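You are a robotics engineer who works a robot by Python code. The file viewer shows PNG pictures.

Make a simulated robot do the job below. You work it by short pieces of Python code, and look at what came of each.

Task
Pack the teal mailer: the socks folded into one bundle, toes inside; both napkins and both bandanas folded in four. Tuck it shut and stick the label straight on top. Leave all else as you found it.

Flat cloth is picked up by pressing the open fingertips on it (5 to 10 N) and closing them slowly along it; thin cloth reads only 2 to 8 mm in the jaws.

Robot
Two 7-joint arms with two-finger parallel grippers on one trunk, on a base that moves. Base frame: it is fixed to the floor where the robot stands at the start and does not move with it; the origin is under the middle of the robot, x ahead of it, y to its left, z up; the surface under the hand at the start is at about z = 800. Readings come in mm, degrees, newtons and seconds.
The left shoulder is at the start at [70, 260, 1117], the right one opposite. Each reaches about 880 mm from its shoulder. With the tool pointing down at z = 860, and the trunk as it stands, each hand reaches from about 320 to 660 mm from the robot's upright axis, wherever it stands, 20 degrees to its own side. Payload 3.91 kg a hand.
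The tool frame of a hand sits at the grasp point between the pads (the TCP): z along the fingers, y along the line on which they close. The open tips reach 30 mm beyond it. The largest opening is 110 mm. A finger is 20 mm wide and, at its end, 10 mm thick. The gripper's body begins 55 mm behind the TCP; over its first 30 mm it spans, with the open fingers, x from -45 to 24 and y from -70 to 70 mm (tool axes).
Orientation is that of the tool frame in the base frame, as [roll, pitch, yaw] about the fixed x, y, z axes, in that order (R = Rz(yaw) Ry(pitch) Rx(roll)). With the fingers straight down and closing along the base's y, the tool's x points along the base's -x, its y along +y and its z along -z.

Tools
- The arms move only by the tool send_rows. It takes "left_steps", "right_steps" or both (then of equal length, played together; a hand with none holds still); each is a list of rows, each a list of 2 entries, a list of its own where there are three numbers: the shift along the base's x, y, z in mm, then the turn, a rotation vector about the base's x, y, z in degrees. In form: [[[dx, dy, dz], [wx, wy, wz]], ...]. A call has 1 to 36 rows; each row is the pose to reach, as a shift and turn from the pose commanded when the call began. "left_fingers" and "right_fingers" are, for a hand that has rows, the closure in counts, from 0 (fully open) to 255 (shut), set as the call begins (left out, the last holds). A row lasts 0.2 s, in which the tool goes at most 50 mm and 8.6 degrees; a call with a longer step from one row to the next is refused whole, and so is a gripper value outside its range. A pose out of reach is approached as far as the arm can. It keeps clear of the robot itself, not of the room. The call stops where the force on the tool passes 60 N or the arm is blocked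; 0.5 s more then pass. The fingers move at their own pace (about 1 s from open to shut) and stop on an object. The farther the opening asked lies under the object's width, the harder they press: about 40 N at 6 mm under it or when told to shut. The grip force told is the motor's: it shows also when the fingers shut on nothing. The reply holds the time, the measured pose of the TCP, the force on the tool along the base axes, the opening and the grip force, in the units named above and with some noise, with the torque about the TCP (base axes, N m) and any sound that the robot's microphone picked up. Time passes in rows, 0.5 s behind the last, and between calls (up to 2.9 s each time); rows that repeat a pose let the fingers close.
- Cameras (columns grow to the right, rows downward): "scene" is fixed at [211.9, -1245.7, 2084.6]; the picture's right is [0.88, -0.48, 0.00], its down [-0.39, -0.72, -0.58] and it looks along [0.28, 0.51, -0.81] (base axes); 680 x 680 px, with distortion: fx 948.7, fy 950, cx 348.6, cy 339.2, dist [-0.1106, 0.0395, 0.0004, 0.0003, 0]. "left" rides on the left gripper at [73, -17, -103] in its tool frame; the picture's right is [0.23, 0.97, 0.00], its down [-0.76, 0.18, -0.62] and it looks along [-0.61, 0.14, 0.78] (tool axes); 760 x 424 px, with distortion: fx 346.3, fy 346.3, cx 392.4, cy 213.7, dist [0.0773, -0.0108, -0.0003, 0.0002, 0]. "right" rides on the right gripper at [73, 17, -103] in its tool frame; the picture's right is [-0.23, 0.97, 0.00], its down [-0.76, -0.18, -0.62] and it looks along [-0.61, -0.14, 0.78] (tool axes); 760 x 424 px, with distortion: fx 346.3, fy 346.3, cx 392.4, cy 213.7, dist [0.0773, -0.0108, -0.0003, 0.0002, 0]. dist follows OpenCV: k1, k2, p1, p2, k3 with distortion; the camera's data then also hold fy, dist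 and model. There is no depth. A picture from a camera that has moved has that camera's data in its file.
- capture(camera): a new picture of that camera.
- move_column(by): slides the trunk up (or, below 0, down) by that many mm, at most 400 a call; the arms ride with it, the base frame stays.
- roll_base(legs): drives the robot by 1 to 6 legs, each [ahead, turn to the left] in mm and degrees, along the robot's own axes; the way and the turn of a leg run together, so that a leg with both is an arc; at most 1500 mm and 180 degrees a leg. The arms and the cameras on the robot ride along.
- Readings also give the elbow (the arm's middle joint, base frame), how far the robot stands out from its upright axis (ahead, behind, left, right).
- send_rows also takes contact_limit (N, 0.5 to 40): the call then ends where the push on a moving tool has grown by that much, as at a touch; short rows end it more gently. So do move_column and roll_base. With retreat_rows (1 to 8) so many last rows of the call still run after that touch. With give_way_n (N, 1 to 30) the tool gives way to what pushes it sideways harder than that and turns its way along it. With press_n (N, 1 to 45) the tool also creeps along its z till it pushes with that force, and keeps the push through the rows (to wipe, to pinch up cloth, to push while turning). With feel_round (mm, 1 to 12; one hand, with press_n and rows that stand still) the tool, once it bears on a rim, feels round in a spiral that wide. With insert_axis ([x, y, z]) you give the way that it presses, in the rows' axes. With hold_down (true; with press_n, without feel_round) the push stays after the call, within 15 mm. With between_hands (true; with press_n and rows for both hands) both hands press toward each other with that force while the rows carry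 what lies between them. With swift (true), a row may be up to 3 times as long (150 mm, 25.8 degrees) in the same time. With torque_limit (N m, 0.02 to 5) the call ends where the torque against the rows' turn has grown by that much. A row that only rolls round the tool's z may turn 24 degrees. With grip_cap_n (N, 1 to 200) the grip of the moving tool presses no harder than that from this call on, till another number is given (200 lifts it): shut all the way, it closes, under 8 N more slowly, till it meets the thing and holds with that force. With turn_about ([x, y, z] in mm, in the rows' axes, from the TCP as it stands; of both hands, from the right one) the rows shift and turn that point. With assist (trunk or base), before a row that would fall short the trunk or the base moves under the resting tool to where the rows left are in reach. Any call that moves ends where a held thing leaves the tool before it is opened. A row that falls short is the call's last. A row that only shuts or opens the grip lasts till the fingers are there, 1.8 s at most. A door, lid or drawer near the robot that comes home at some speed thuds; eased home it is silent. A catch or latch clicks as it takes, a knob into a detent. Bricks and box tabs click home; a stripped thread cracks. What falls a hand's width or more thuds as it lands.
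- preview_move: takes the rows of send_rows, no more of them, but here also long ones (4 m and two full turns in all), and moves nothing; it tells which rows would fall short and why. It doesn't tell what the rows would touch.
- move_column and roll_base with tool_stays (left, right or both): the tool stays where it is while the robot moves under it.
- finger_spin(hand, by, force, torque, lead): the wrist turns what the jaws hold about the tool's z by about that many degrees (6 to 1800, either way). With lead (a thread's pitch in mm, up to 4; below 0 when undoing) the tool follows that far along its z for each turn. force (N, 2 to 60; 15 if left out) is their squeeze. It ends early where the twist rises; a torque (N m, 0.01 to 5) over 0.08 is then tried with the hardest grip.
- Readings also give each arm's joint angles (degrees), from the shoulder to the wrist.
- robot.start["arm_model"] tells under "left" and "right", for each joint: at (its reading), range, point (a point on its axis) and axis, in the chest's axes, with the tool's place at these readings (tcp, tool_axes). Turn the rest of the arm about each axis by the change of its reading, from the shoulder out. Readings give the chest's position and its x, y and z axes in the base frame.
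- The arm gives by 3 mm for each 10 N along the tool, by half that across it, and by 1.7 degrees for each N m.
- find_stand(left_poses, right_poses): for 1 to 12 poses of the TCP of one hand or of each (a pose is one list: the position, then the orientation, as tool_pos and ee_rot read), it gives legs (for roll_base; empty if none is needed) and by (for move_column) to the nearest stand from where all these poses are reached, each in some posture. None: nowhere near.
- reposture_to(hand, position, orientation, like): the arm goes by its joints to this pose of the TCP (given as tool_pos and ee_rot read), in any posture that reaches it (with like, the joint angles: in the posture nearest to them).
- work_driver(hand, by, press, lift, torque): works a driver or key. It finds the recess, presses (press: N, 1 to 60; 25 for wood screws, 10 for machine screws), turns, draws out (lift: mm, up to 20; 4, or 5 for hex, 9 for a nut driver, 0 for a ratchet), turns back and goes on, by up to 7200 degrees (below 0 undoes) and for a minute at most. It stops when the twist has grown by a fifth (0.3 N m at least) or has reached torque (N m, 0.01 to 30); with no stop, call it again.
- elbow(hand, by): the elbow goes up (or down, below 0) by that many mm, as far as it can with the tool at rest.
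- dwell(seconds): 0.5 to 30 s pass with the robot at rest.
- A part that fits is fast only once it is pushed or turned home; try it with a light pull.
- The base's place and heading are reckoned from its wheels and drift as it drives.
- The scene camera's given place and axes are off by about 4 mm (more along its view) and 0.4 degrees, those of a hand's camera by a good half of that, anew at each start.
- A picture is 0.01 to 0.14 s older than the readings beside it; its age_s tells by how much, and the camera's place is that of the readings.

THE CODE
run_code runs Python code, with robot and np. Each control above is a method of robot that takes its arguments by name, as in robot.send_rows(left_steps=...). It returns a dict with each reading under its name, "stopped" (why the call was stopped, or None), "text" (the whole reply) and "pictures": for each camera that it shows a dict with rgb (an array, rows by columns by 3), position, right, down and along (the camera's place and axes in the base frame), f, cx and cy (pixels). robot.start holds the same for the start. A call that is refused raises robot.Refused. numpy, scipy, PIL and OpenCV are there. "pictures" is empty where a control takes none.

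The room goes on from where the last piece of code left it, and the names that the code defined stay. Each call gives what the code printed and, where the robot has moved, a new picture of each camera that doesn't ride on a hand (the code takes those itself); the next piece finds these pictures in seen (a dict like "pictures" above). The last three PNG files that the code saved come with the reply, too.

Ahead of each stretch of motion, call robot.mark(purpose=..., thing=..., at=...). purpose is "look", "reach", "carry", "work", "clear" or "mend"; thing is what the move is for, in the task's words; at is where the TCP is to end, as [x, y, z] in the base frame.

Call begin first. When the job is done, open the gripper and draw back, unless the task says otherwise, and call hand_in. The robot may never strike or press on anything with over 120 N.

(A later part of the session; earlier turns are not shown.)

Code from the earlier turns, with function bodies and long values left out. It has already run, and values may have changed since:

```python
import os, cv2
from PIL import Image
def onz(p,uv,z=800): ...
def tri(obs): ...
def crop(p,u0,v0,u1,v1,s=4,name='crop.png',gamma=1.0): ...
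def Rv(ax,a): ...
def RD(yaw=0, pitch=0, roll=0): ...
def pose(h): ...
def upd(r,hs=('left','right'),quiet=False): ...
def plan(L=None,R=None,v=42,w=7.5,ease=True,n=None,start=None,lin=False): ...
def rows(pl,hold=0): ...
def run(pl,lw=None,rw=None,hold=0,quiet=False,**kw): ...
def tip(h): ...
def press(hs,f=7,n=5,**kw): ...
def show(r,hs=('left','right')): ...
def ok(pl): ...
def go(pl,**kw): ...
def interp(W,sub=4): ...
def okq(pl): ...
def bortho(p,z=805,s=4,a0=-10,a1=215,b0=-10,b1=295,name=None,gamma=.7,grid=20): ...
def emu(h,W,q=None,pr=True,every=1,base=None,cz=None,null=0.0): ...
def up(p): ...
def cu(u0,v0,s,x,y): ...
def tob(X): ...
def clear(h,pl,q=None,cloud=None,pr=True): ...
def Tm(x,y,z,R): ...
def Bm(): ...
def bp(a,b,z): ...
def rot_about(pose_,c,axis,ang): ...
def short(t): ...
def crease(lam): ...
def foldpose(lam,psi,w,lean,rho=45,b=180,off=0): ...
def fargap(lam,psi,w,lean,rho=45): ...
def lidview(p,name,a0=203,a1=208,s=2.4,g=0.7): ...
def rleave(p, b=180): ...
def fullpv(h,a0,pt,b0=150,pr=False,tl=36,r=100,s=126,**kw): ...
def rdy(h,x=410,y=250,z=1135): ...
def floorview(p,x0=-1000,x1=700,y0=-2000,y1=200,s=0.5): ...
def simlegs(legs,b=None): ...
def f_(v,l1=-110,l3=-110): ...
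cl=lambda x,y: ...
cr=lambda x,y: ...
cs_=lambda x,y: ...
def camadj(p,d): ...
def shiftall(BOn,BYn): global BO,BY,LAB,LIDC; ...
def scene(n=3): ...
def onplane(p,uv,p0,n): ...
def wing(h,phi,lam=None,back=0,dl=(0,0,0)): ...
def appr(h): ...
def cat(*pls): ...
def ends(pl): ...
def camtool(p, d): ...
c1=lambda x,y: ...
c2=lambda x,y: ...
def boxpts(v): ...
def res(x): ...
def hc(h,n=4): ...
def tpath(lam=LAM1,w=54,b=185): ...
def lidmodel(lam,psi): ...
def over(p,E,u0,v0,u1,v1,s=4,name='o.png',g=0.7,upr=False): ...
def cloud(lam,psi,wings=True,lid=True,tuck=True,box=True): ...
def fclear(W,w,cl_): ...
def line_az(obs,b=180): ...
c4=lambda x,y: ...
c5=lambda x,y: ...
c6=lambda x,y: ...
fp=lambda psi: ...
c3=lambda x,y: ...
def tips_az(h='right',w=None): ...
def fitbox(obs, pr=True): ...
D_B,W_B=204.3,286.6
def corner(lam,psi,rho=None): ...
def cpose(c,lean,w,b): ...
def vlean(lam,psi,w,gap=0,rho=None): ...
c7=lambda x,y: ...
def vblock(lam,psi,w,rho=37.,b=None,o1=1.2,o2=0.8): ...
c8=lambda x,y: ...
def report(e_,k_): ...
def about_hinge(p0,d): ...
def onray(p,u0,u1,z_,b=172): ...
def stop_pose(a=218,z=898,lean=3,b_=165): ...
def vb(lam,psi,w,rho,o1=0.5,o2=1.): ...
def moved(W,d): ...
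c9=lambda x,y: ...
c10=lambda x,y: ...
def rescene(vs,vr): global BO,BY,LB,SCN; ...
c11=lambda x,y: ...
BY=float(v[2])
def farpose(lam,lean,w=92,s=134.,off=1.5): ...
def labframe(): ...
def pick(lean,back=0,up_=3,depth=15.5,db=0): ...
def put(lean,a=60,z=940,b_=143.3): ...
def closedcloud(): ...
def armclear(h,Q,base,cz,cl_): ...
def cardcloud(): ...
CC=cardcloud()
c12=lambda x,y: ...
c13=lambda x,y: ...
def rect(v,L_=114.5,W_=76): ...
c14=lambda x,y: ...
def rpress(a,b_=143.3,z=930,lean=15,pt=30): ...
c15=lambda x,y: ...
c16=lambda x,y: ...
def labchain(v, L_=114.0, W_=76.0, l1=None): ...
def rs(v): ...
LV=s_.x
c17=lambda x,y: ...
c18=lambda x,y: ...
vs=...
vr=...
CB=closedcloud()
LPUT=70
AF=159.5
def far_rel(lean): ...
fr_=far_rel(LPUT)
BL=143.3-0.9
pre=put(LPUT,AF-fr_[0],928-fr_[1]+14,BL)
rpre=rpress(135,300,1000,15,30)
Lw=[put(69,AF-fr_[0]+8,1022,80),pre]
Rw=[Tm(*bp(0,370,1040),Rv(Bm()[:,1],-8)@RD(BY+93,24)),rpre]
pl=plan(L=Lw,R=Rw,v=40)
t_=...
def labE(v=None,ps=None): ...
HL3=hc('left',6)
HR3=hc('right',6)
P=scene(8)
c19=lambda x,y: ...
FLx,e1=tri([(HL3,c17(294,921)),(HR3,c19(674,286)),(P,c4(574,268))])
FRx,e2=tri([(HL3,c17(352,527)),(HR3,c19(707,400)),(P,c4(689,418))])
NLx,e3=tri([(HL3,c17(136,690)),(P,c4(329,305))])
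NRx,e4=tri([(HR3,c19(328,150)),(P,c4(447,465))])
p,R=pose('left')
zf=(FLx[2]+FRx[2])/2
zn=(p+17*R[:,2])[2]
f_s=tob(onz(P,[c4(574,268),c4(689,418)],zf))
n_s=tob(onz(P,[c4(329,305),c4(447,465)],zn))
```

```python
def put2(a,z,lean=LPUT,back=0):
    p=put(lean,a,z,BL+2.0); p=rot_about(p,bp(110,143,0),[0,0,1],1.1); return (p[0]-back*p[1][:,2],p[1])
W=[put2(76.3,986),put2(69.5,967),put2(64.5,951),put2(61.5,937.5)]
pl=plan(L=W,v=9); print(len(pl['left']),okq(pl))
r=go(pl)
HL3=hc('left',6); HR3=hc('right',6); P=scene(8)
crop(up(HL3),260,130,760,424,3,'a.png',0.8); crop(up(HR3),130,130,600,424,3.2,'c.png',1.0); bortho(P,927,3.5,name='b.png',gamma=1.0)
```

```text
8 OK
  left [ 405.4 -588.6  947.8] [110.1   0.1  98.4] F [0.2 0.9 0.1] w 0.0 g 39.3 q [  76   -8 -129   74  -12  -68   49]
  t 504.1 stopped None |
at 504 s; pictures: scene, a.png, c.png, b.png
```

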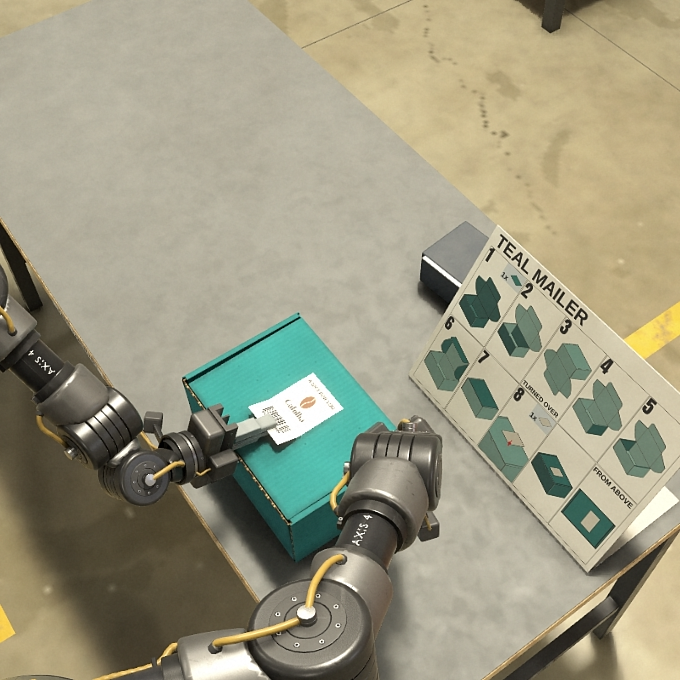

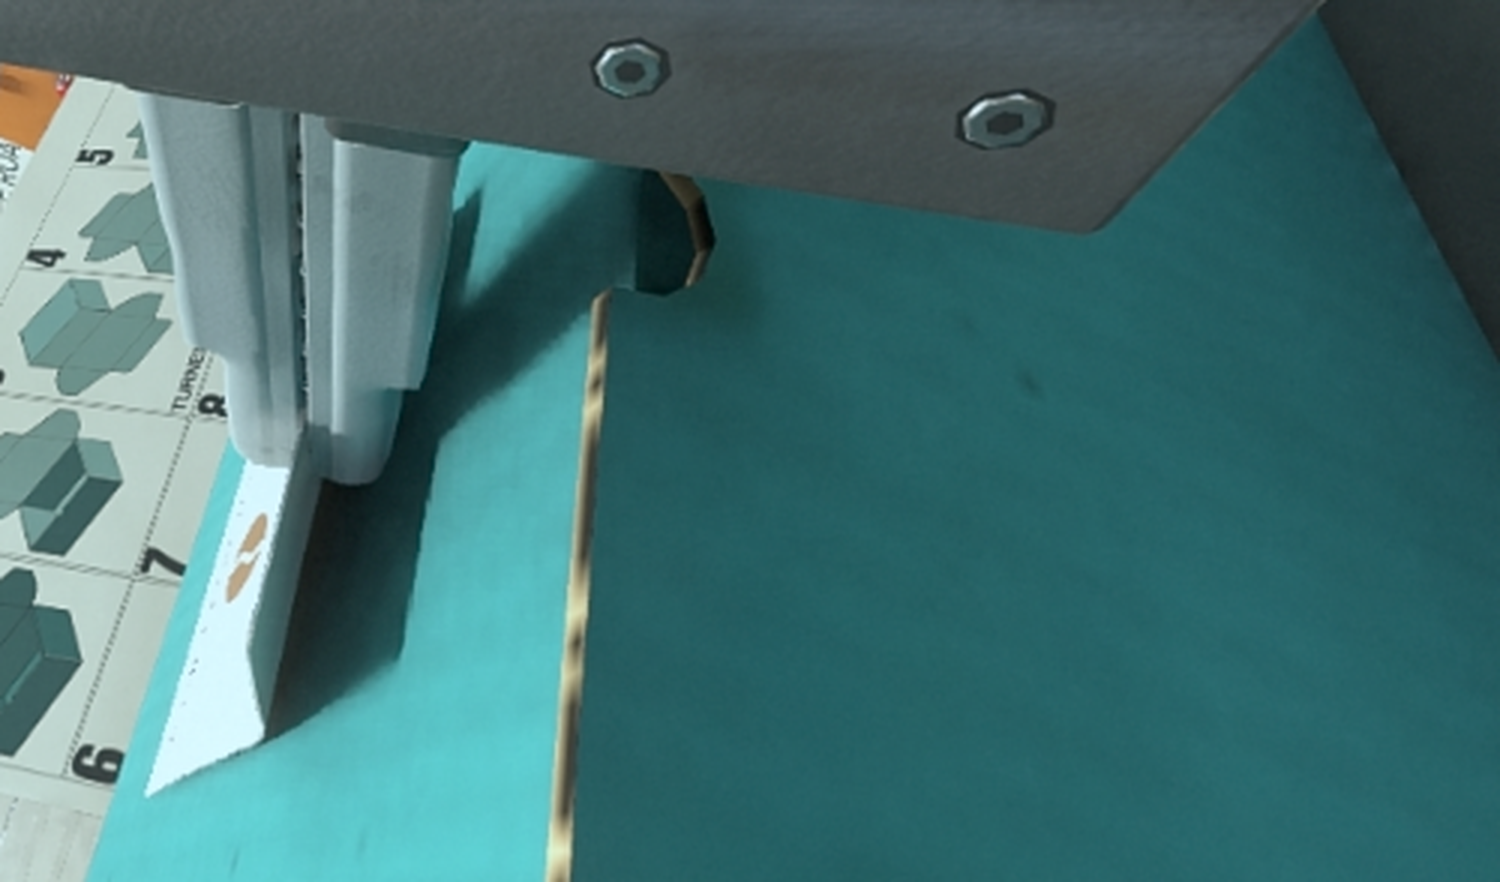

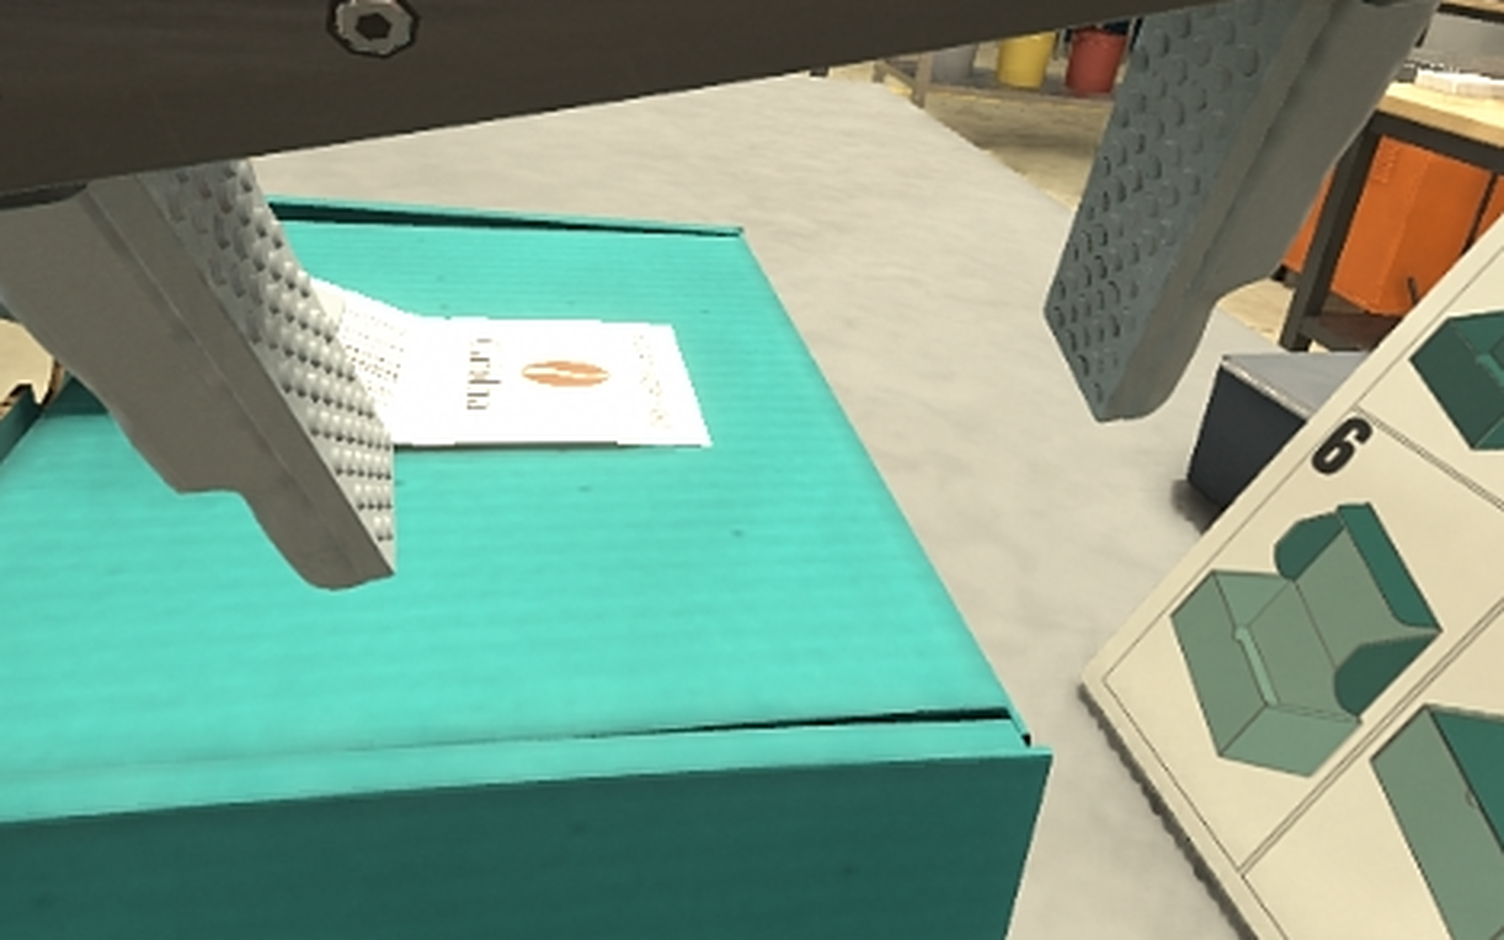

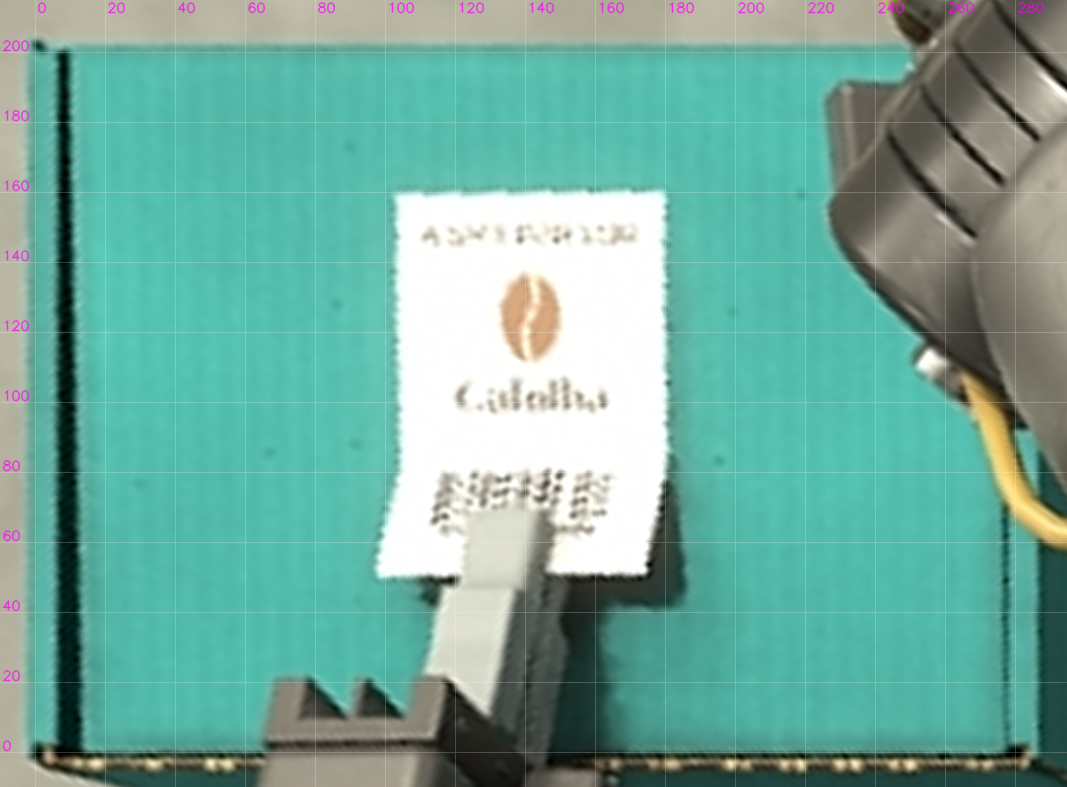

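```python
BLB=141.7; LW=27
def rw_(a,z,lean=LW):
    R=Rv(Bm()[:,1],-lean)@RD(BY+180); p=bp(a,BLB,z)+10*np.array([0,0,0]); 
    # a, z: the lowest edge of the finger tips
    e=R@np.array([-10,0,30.]); return (p-e,R)
print(rw_(147,928)[1][:,0].round(2))
lstop=put(70,-6,885,118)
Rw=[Tm(*bp(150,215,985),Rv(Bm()[:,1],-20)@RD(BY+135,14)),rw_(149,950),rw_(149,927)]
l0=pose('left')
t_=robot.preview_move(**rows({'left':[l0]*3+[put2(61.5,940,back=25),put(70,-25,950,130),put(70,-22,890,118),lstop,lstop,lstop],'right':Rw+[Rw[-1]]*4+[rw_(52,922),rw_(45,960)]}))['text']; print(t_[:400])
emu('right',interp([pose('right')]+Rw+[rw_(52,922)],4),every=4);
```

```text
[0.9 0.1 0.5]
every row is in reach
1 [   91    34  -113    68   -37    18    50     0   295 -1021  1323]
5 [  95    4 -135   45  -43   30   21    0  285 -832 1342]
9 [  92  -11 -146   42  -41   13   -7    0  245 -745 1316]
13 [  88  -12 -146   38  -41   13   -9    0  241 -742 1292]
17 [  96   -6 -138   72  -46   -8    5    0  259 -770 1344]
at 504 s; pictures: scene
```

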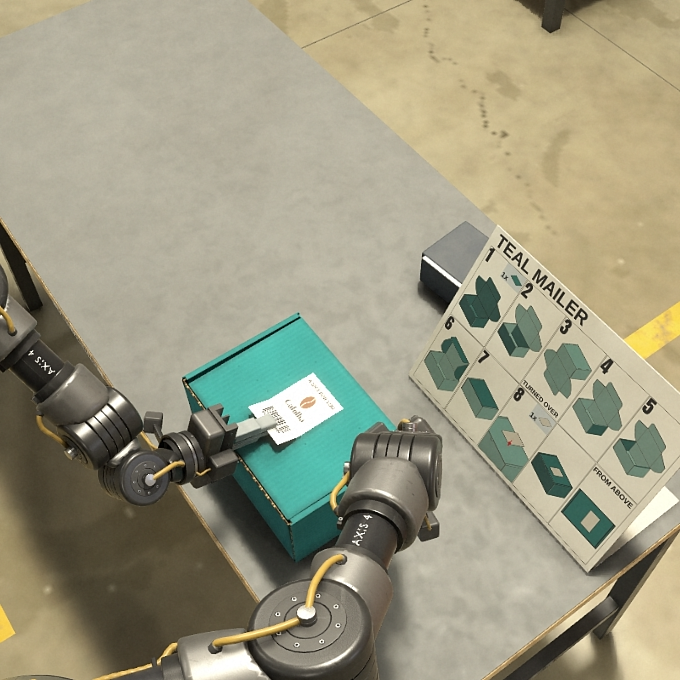

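```python
print(pose('left')); print(pose('right'))
print(Rw); print(lstop)
```

```text
(array([ 405.4, -588.6,  947.8]), array([[-0.1,  0.3,  0.9],
       [ 1. ,  0.1,  0.1],
       [-0. ,  0.9, -0.3]]))
(array([ 521.6, -744.1, 1024.1]), array([[ 0.2, -1. ,  0.2],
       [-0.8, -0.1,  0.5],
       [-0.5, -0.3, -0.8]]))
[(array([ 525. , -648.8, 1014.1]), array([[ 0.8, -0.6,  0.1],
       [-0.6, -0.8,  0.2],
       [ 0. , -0.2, -1. ]])), (array([ 514.9, -571. ,  981.3]), array([[ 0.9,  0.1,  0.5],
       [ 0.1, -1. ,  0.1],
       [ 0.5,  0. , -0.9]])), (array([ 514.9, -571. ,  958.3]), array([[ 0.9,  0.1,  0.5],
       [ 0.1, -1. ,  0.1],
       [ 0.5,  0. , -0.9]]))]
(array([ 334.9, -568.9,  895.3]), array([[-0.1,  0.3,  0.9],
       [ 1. ,  0. ,  0.1],
       [ 0. ,  0.9, -0.3]]))
at 504 s; pictures: none, as the robot has not moved
```

```python
P=scene(4)
bortho(P,927,3.5,name='b.png')
pl_=hc('left'); pr_=hc('right')
Image.fromarray(np.vstack([pl_['rgb'],pr_['rgb']]).astype(np.uint8)).save('h.png')
Image.fromarray(P['rgb'].astype(np.uint8)).save('s.png')
print(BL,BLB,LW,LPUT)
```

```text
142.4 141.7 27 70
at 504 s; pictures: b.png, h.png, s.png
```

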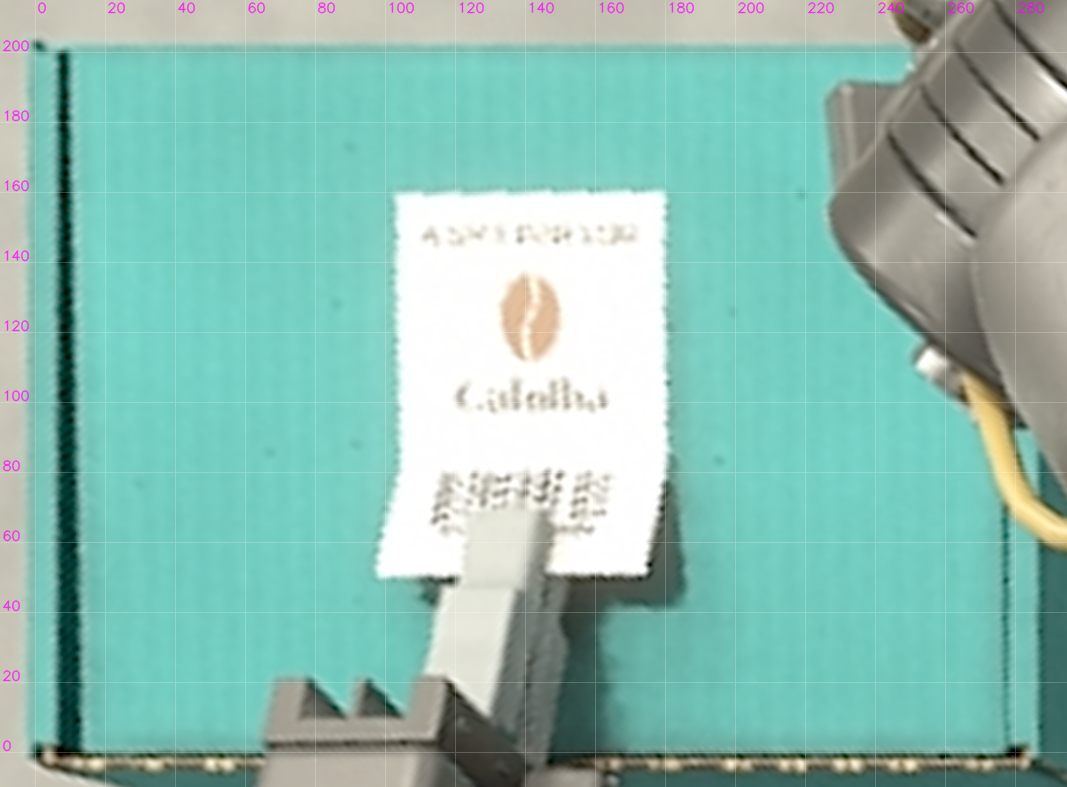

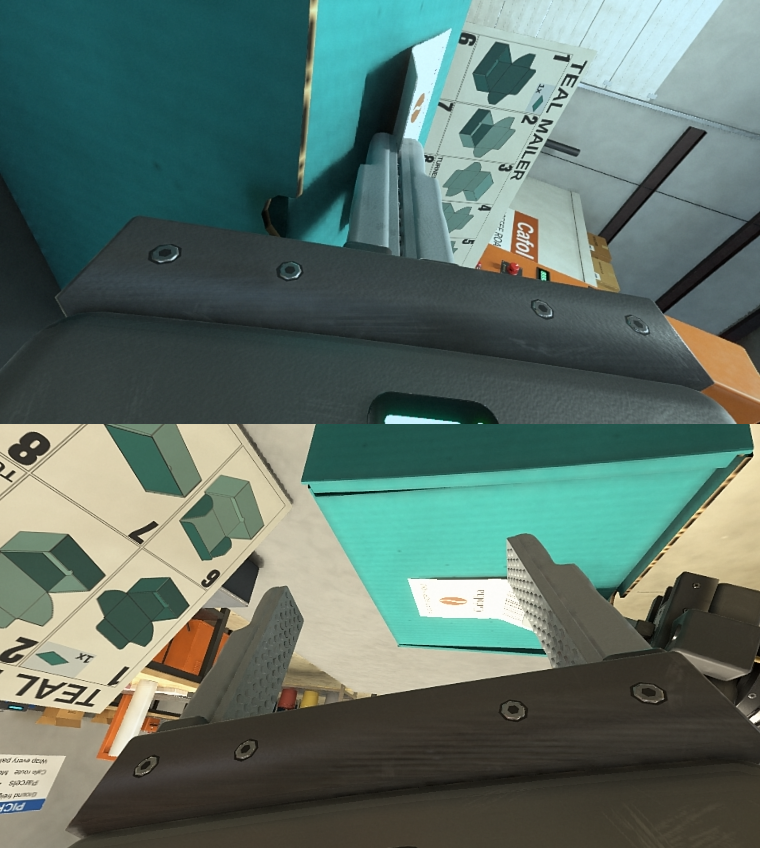

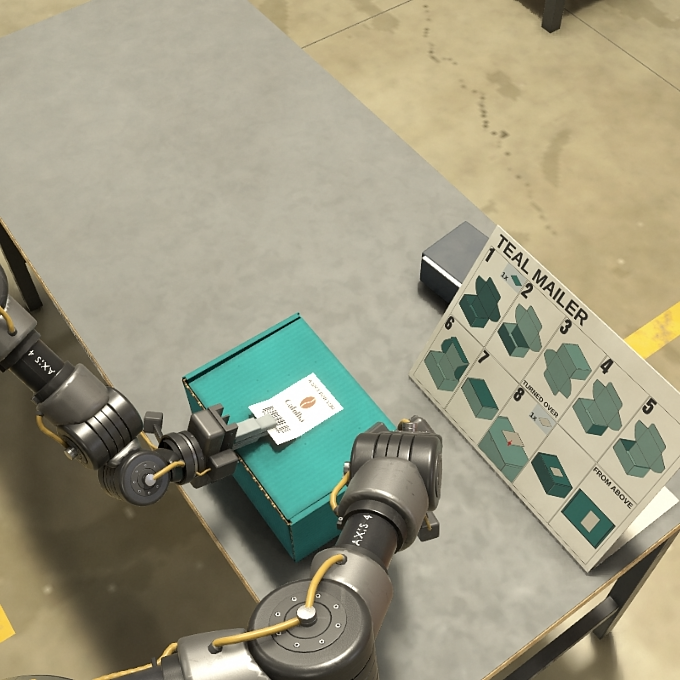

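```python
P=scene(8)
im=P['rgb'].astype(np.uint8)
src=np.float32([[499,226],[690,425],[586,571],[408,378]])
src=np.float32([[499,226],[700,440],[586,571],[408,378]])
dst=np.float32([[0,0],[1400,0],[1400,900],[0,900]])
M=cv2.getPerspectiveTransform(src,dst)
w=cv2.warpPerspective(im,M,(1400,900),flags=cv2.INTER_CUBIC)
Image.fromarray(w).save('card.png')
```

```text
at 504 s; pictures: card.png
```

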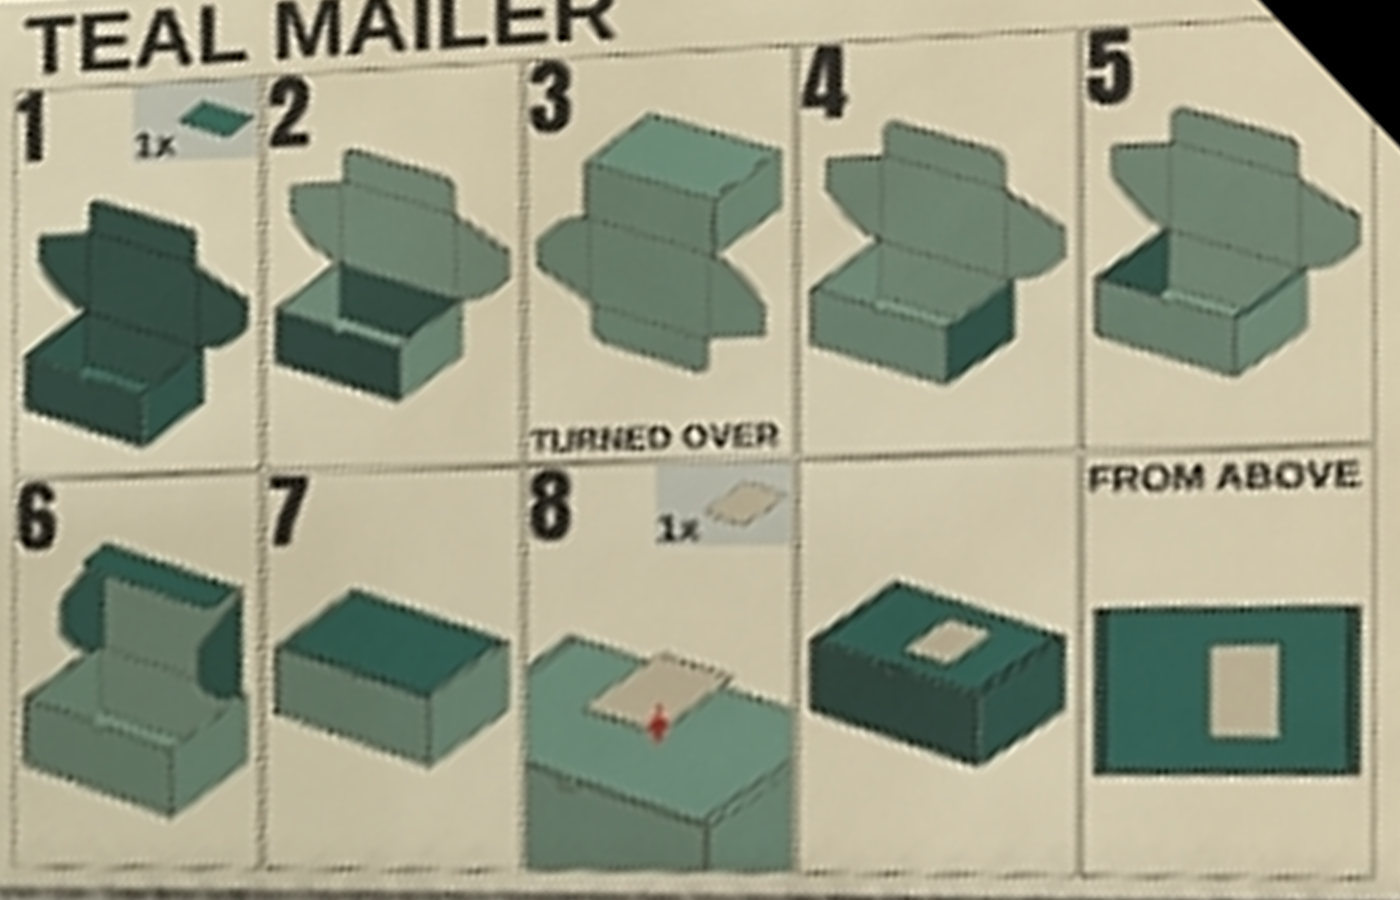

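```python
W=[Rw[0],Rw[1],rw_(149,931.5)]
pl=plan(R=W,v=36,w=7)
c=clear('right',pl,cloud=CC); c2=clear('right',pl,cloud=CB)
print(len(pl['right']))
if c.min()>5:
    robot.mark(purpose='reach',thing='label',at=[float(x) for x in W[-1][0]])
    r=go(pl,rw=36,grip_cap_n=200)
    print(tip('right'),tob(tip('right')))
    P=scene(3); bortho(P,927,3.5,name='b.png')
    pl_=hc('left'); pr_=hc('right')
    Image.fromarray(np.vstack([pl_['rgb'],pr_['rgb']]).astype(np.uint8)).save('h.png')
```

```text
right clear fore,wrist,neck,body,cam [273. 250. 248. 208. 207.] err 0.0
right clear fore,wrist,neck,body,cam [144.  98.  86.  61. 136.] err 0.0
16
  right [ 514.3 -571.2  963.1] [-179.8  -26.8    7. ] F [ 0.5 -0.9  0.2] w 36.0 g 0.0 q [  85   -8 -126   34  -51    2  -26]
  t 508.0 stopped None | 
[ 527.7 -569.4  931.8] [157.2 141.7 931.8]
at 508 s; pictures: scene, b.png, h.png
```

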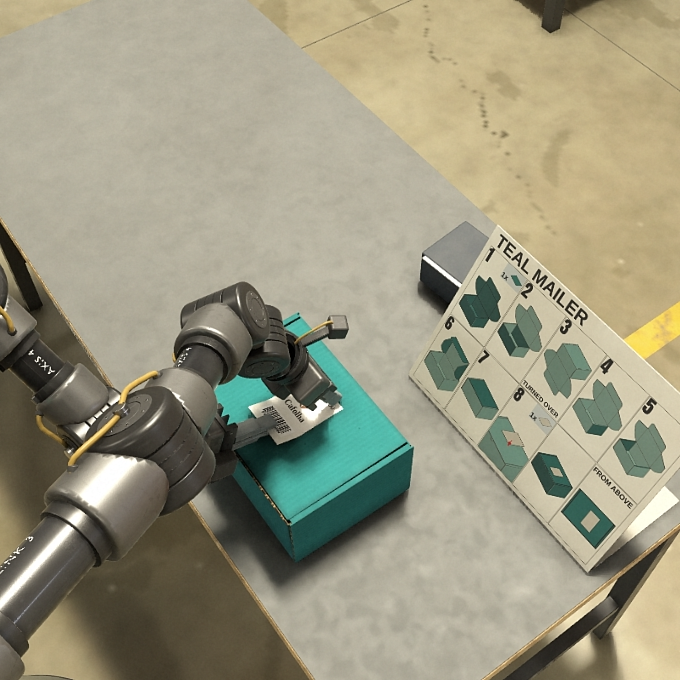

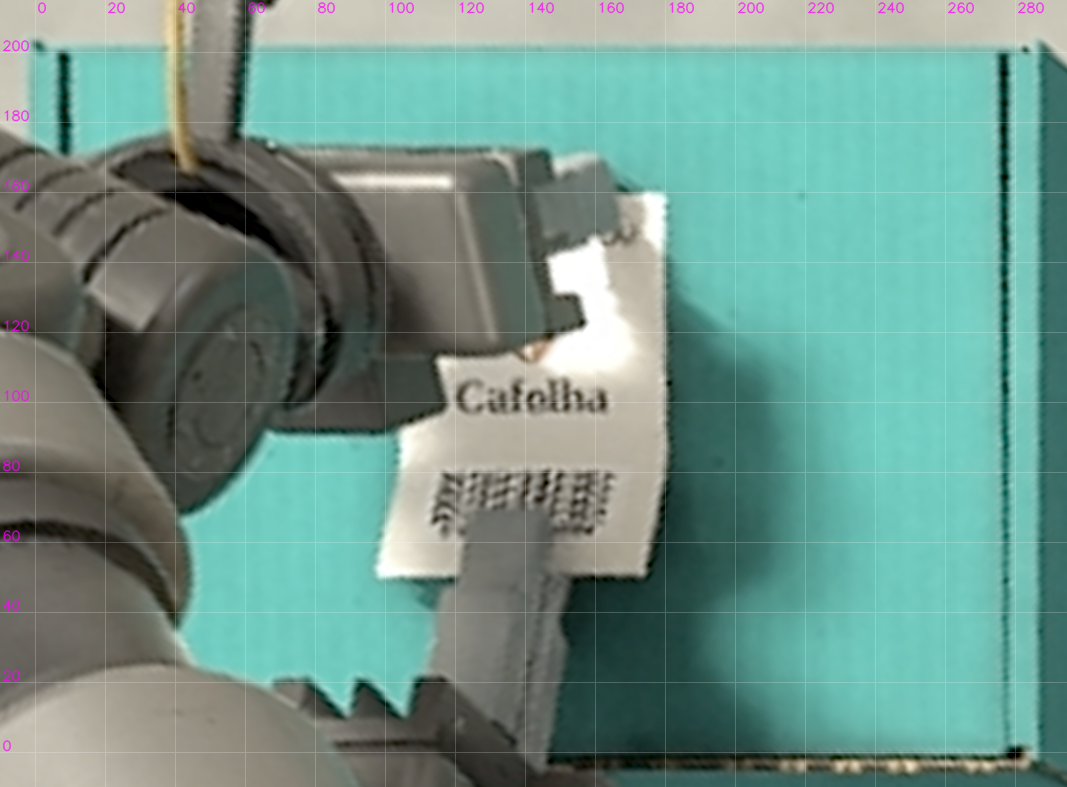

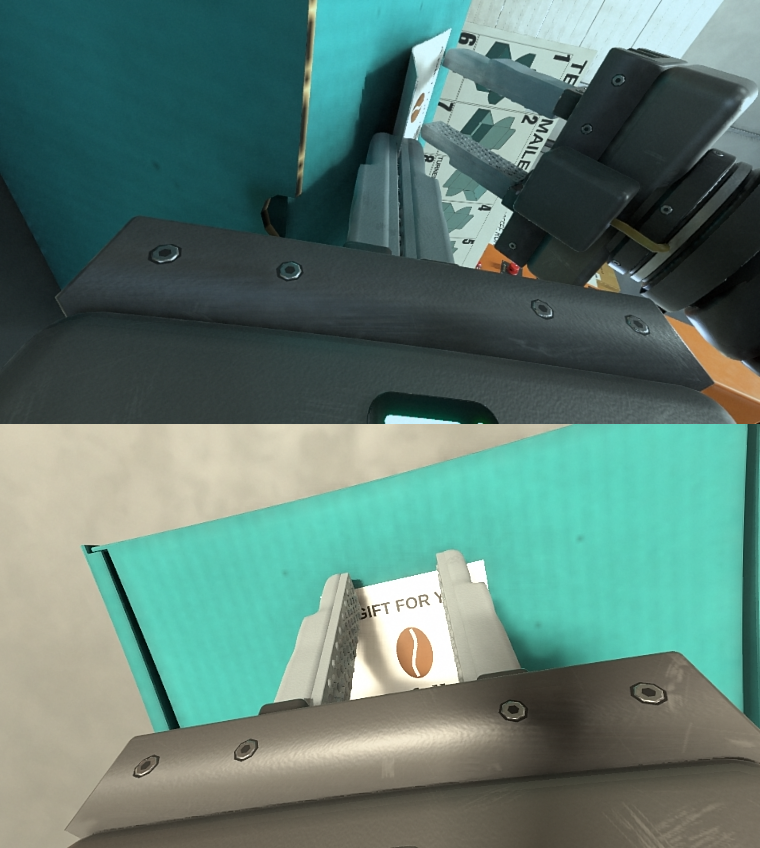

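```python
robot.mark(purpose='work',thing='label',at=[float(x) for x in rw_(149,926)[0]])
r=press(('right',),5,5,hold_down=True)
print(r['text'][:900])
print(tob(tip('right')))
P=scene(3); bortho(P,927,3.5,name='b.png')
pl_=hc('left'); pr_=hc('right')
Image.fromarray(np.vstack([pl_['rgb'],pr_['rgb']]).astype(np.uint8)).save('h.png')
```

```text
right [ 514.6 -571.2  960.6] [-179.9  -26.9    7. ] F [-1.4 -1.   6.7] w 36.0 g 0.0 q [  85   -9 -127   33  -51    2  -26]
  t 509.3 stopped None | 
   tips [array([ 528.1, -569.5,  929.3])]
clock: 509.3
left_tool_pos: [404.9, -588.7, 947.9]
left_ee_rot: [110.2, 0.0, 98.3]
left_contact_force: [1.4, 1.0, -1.5]
left_mean force: [0.27, 1.01, -0.48]
left_ft_torque: [0.0, 0.01, -0.24]
left_gripper_width: 0.0
left_grip_force: 39.8
left_joint angles: [76.4, -8.2, -129.3, 73.7, -12.5, -68.2, 48.8]
left_elbow: [124.0, -411.0, 1222.0]
right_tool_pos: [514.6, -571.2, 960.6]
right_ee_rot: [-179.9, -26.9, 7.0]
right_contact_force: [-1.4, -1.0, 6.7]
right_mean force: [-0.32, -0.85, 2.91]
right_still pressing with: 5
right_ft_torque: [0.02, 0.07, 0.02]
right_gripper_width: 36.0
right_grip_force: 0.0
right_joint angles: [84.8, -8.7, -126.9, 33.3, -50.9, 2.3, -25.8]
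right_elbow: [246.0, -751.0, 1276.0]
right joints allow a turn about the tool's z of: [360.0, -160.0]
trunk travel left (down, up): [-839.0, 101.0]
robot x, y, heading: [-224.4, -720.9, 18.2]
stands out: [780.0, 280.0, 320.0, 320
[157.5 141.8 929.3]
at 509 s; pictures: scene, b.png, h.png
```

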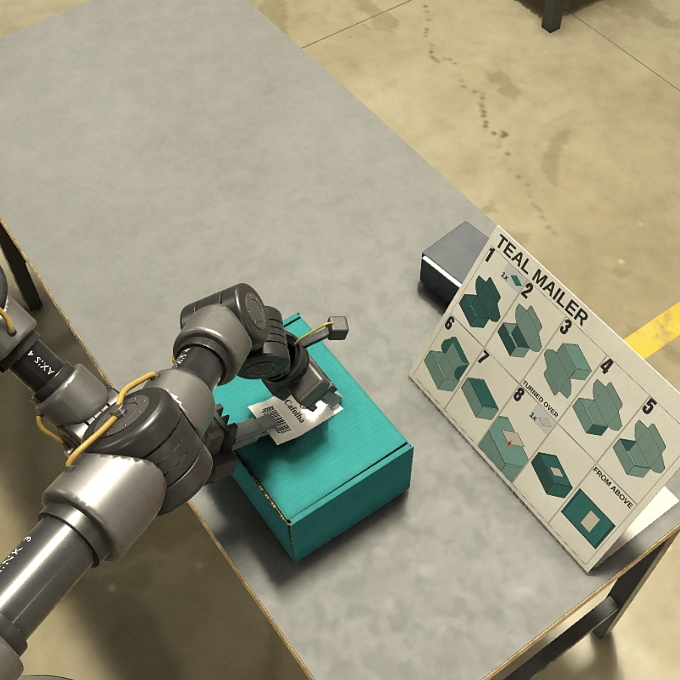

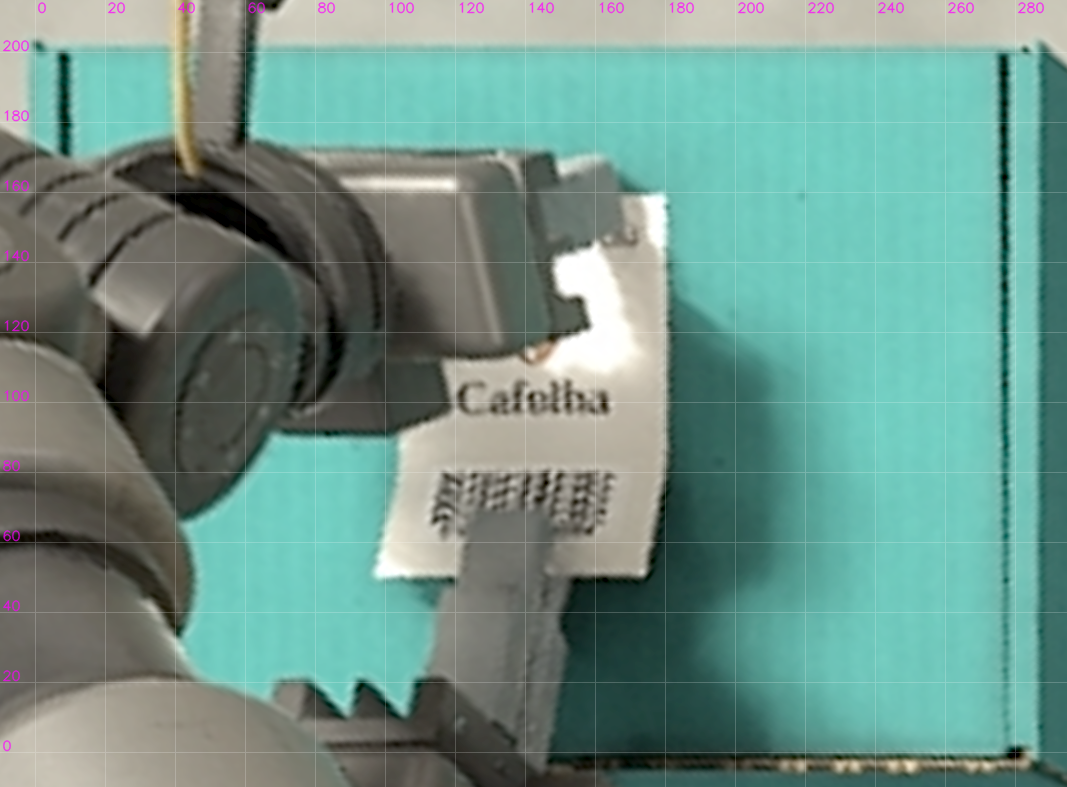

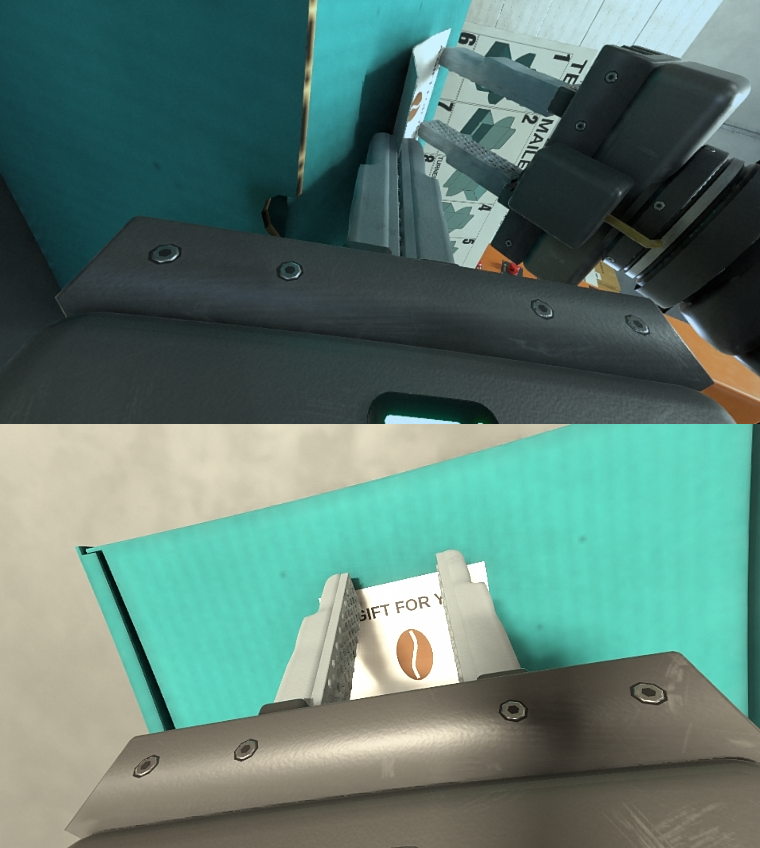

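```python
p0=put2(61.5,939.5); p1=put2(61.5,941)
pl0={'left':[p0,p1,p1]}
W=[put2(61.5,941,back=25),put(70,-25,950,130),put(70,-22,895,118),put(70,-12,885,118)]
pl1=plan(L=W,v=26,w=6,start={'left':p1})
pl=cat(pl0,pl1)
print(len(pl['left']),[np.round(tob(p+30*R[:,2])) for p,R in pl['left']])
clear('left',pl,cloud=CB)
print(ok(pl))
```

```text
11 [array([ 62., 145., 940.]), array([ 62., 145., 941.]), array([ 62., 145., 941.]), array([ 50., 146., 946.]), array([ 28., 144., 950.]), array([  5., 140., 950.]), array([-18., 134., 950.]), array([-24., 125., 937.]), array([-23., 121., 914.]), array([-20., 118., 891.]), array([-12., 118., 885.])]
left clear fore,wrist,neck,body,cam [110.  59.  46.  30.  62.] err 0.0
True
at 509 s; pictures: scene
```

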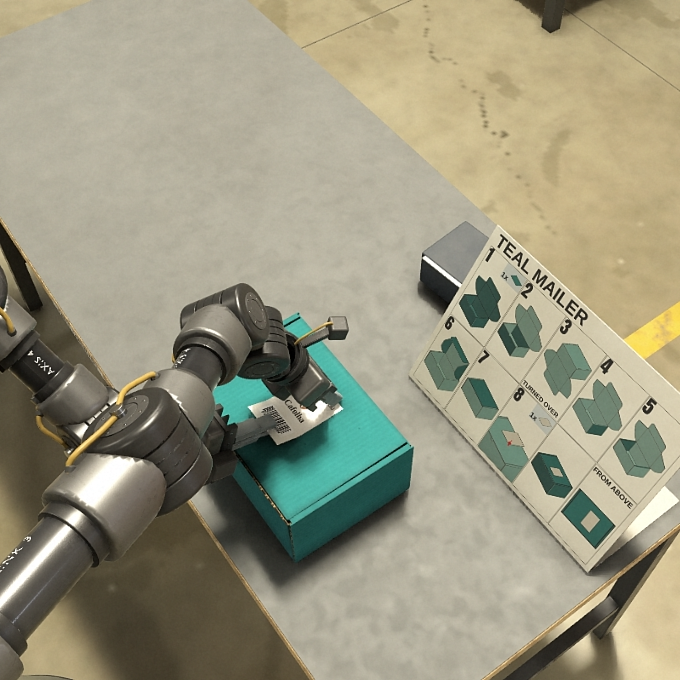

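```python
robot.mark(purpose='clear',thing='label',at=[float(x) for x in W[-1][0]])
r=run(pl,lw=9,grip_cap_n=200)
show(r,('right',))
print(r.get('right_still pressing with'))
P=scene(3); bortho(P,927,3.5,name='b.png')
pl_=hc('left'); pr_=hc('right')
Image.fromarray(np.vstack([pl_['rgb'],pr_['rgb']]).astype(np.uint8)).save('h.png')
```

```text
left [ 328.1 -569.6  895.6] [109.9   0.3  97. ] F [-0.7  1.1 -0.3] w 9.9 g 0.1 q [  75   -8 -143   84   -6  -78   56]
  t 512.0 stopped None | 
  right [ 514.5 -571.2  960.5] [-179.9  -26.9    7. ] F [-0.3 -1.1  4.5] w 36.0 g 0.1 q [  85   -9 -127   33  -51    2  -26]
  t 512.0 stopped None | 
5
at 512 s; pictures: scene, b.png, h.png
```

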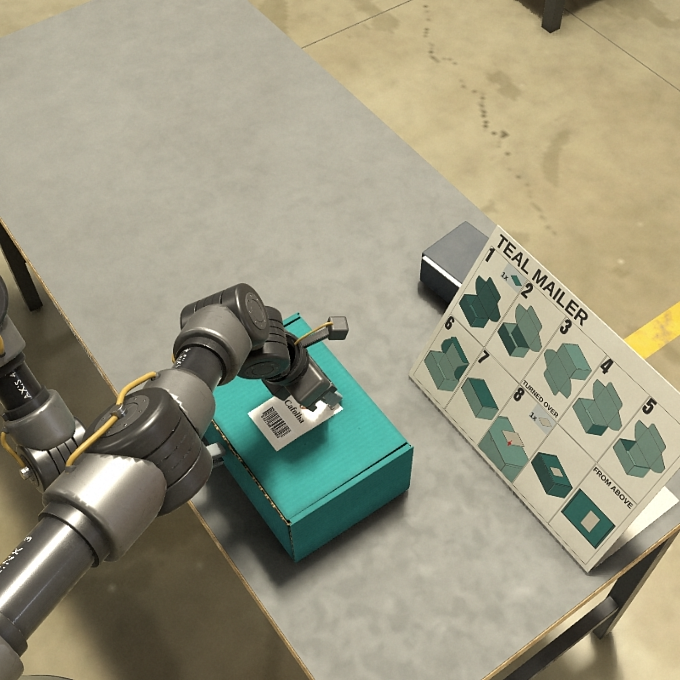

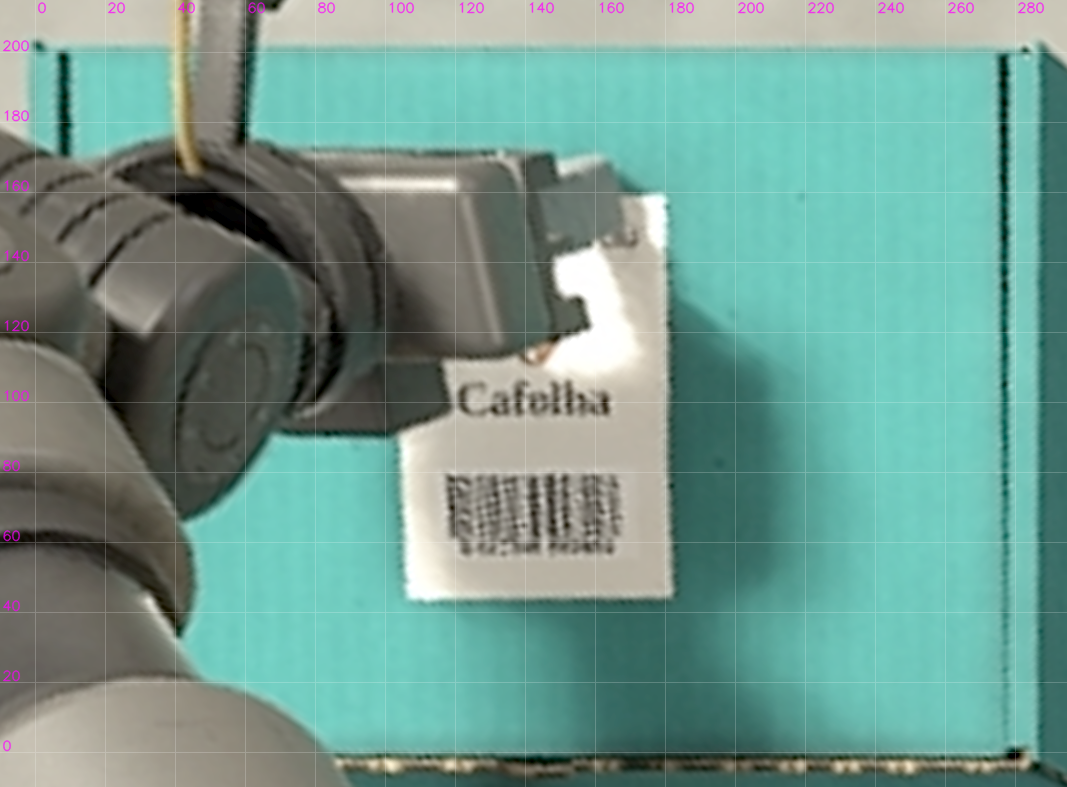

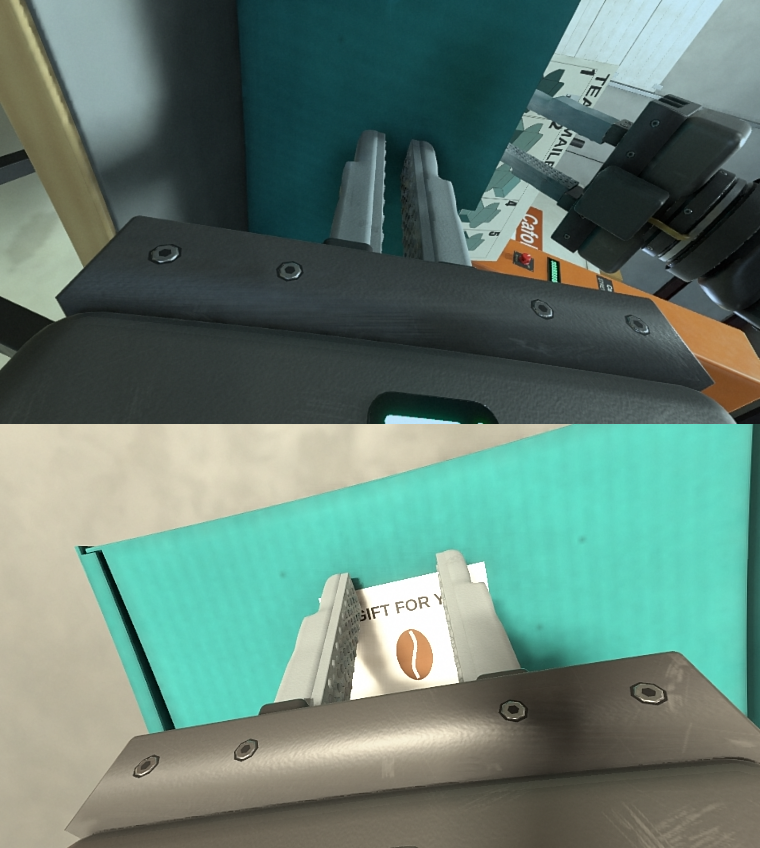

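```python
ls=put(70,-7,885,118)
robot.mark(purpose='reach',thing='teal mailer',at=[float(x) for x in ls[0]])
r=go(plan(L=[ls],v=5,w=5),contact_limit=2)
d=bp(55,BLB,926.2)-bp(149,BLB,928)
robot.mark(purpose='work',thing='label',at=[float(x) for x in pose('right')[0]+d])
n=10
steps=[[np.round(d*min(1,(i+1)/n),2).tolist(),[0,0,0]] for i in range(n+2)]
print(robot.preview_move(right_steps=steps)['text'][:200])
r=upd(robot.send_rows(right_steps=steps,press_n=4.5,insert_axis=[0,0,-1]),('left','right'))
print(r.get('right_mean force'),tob(tip('right')))
P=scene(3); bortho(P,927,3.5,name='b.png')
pl_=hc('left'); pr_=hc('right')
Image.fromarray(np.vstack([pl_['rgb'],pr_['rgb']]).astype(np.uint8)).save('h.png')
```

```text
left [ 331.1 -568.8  895.9] [109.8   0.   97. ] F [-0.7  1.1 -0.3] w 9.9 g 0.0 q [  75   -8 -143   83   -6  -78   56]
  t 513.1 stopped stopped in row 2 (left hand): the force on the tool changed by as much as was asked; the commanded pose now lies on the row's line, as far along as the tool got | stopped in row 2 (left hand): the force on the tool changed by as much as was asked; the commanded pose now lies on the row's line, as far along as the tool got
every row is in reach
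  left [ 331.  -569.2  895.9] [109.7   0.   97. ] F [-2.6  1.3 -0.1] w 9.9 g 0.0 q [  75   -8 -143   83   -6  -78   56]
  right [ 420.3 -582.6  957.1] [-179.8  -26.9    7.1] F [ 1.6 -0.7  3.7] w 36.0 g 0.0 q [  89    1 -120   70  -58  -18   -8]
  t 515.6 stopped None | 
[2.29, -0.71, 3.72] [ 62.5 141.7 925.8]
at 516 s; pictures: scene, b.png, h.png
```

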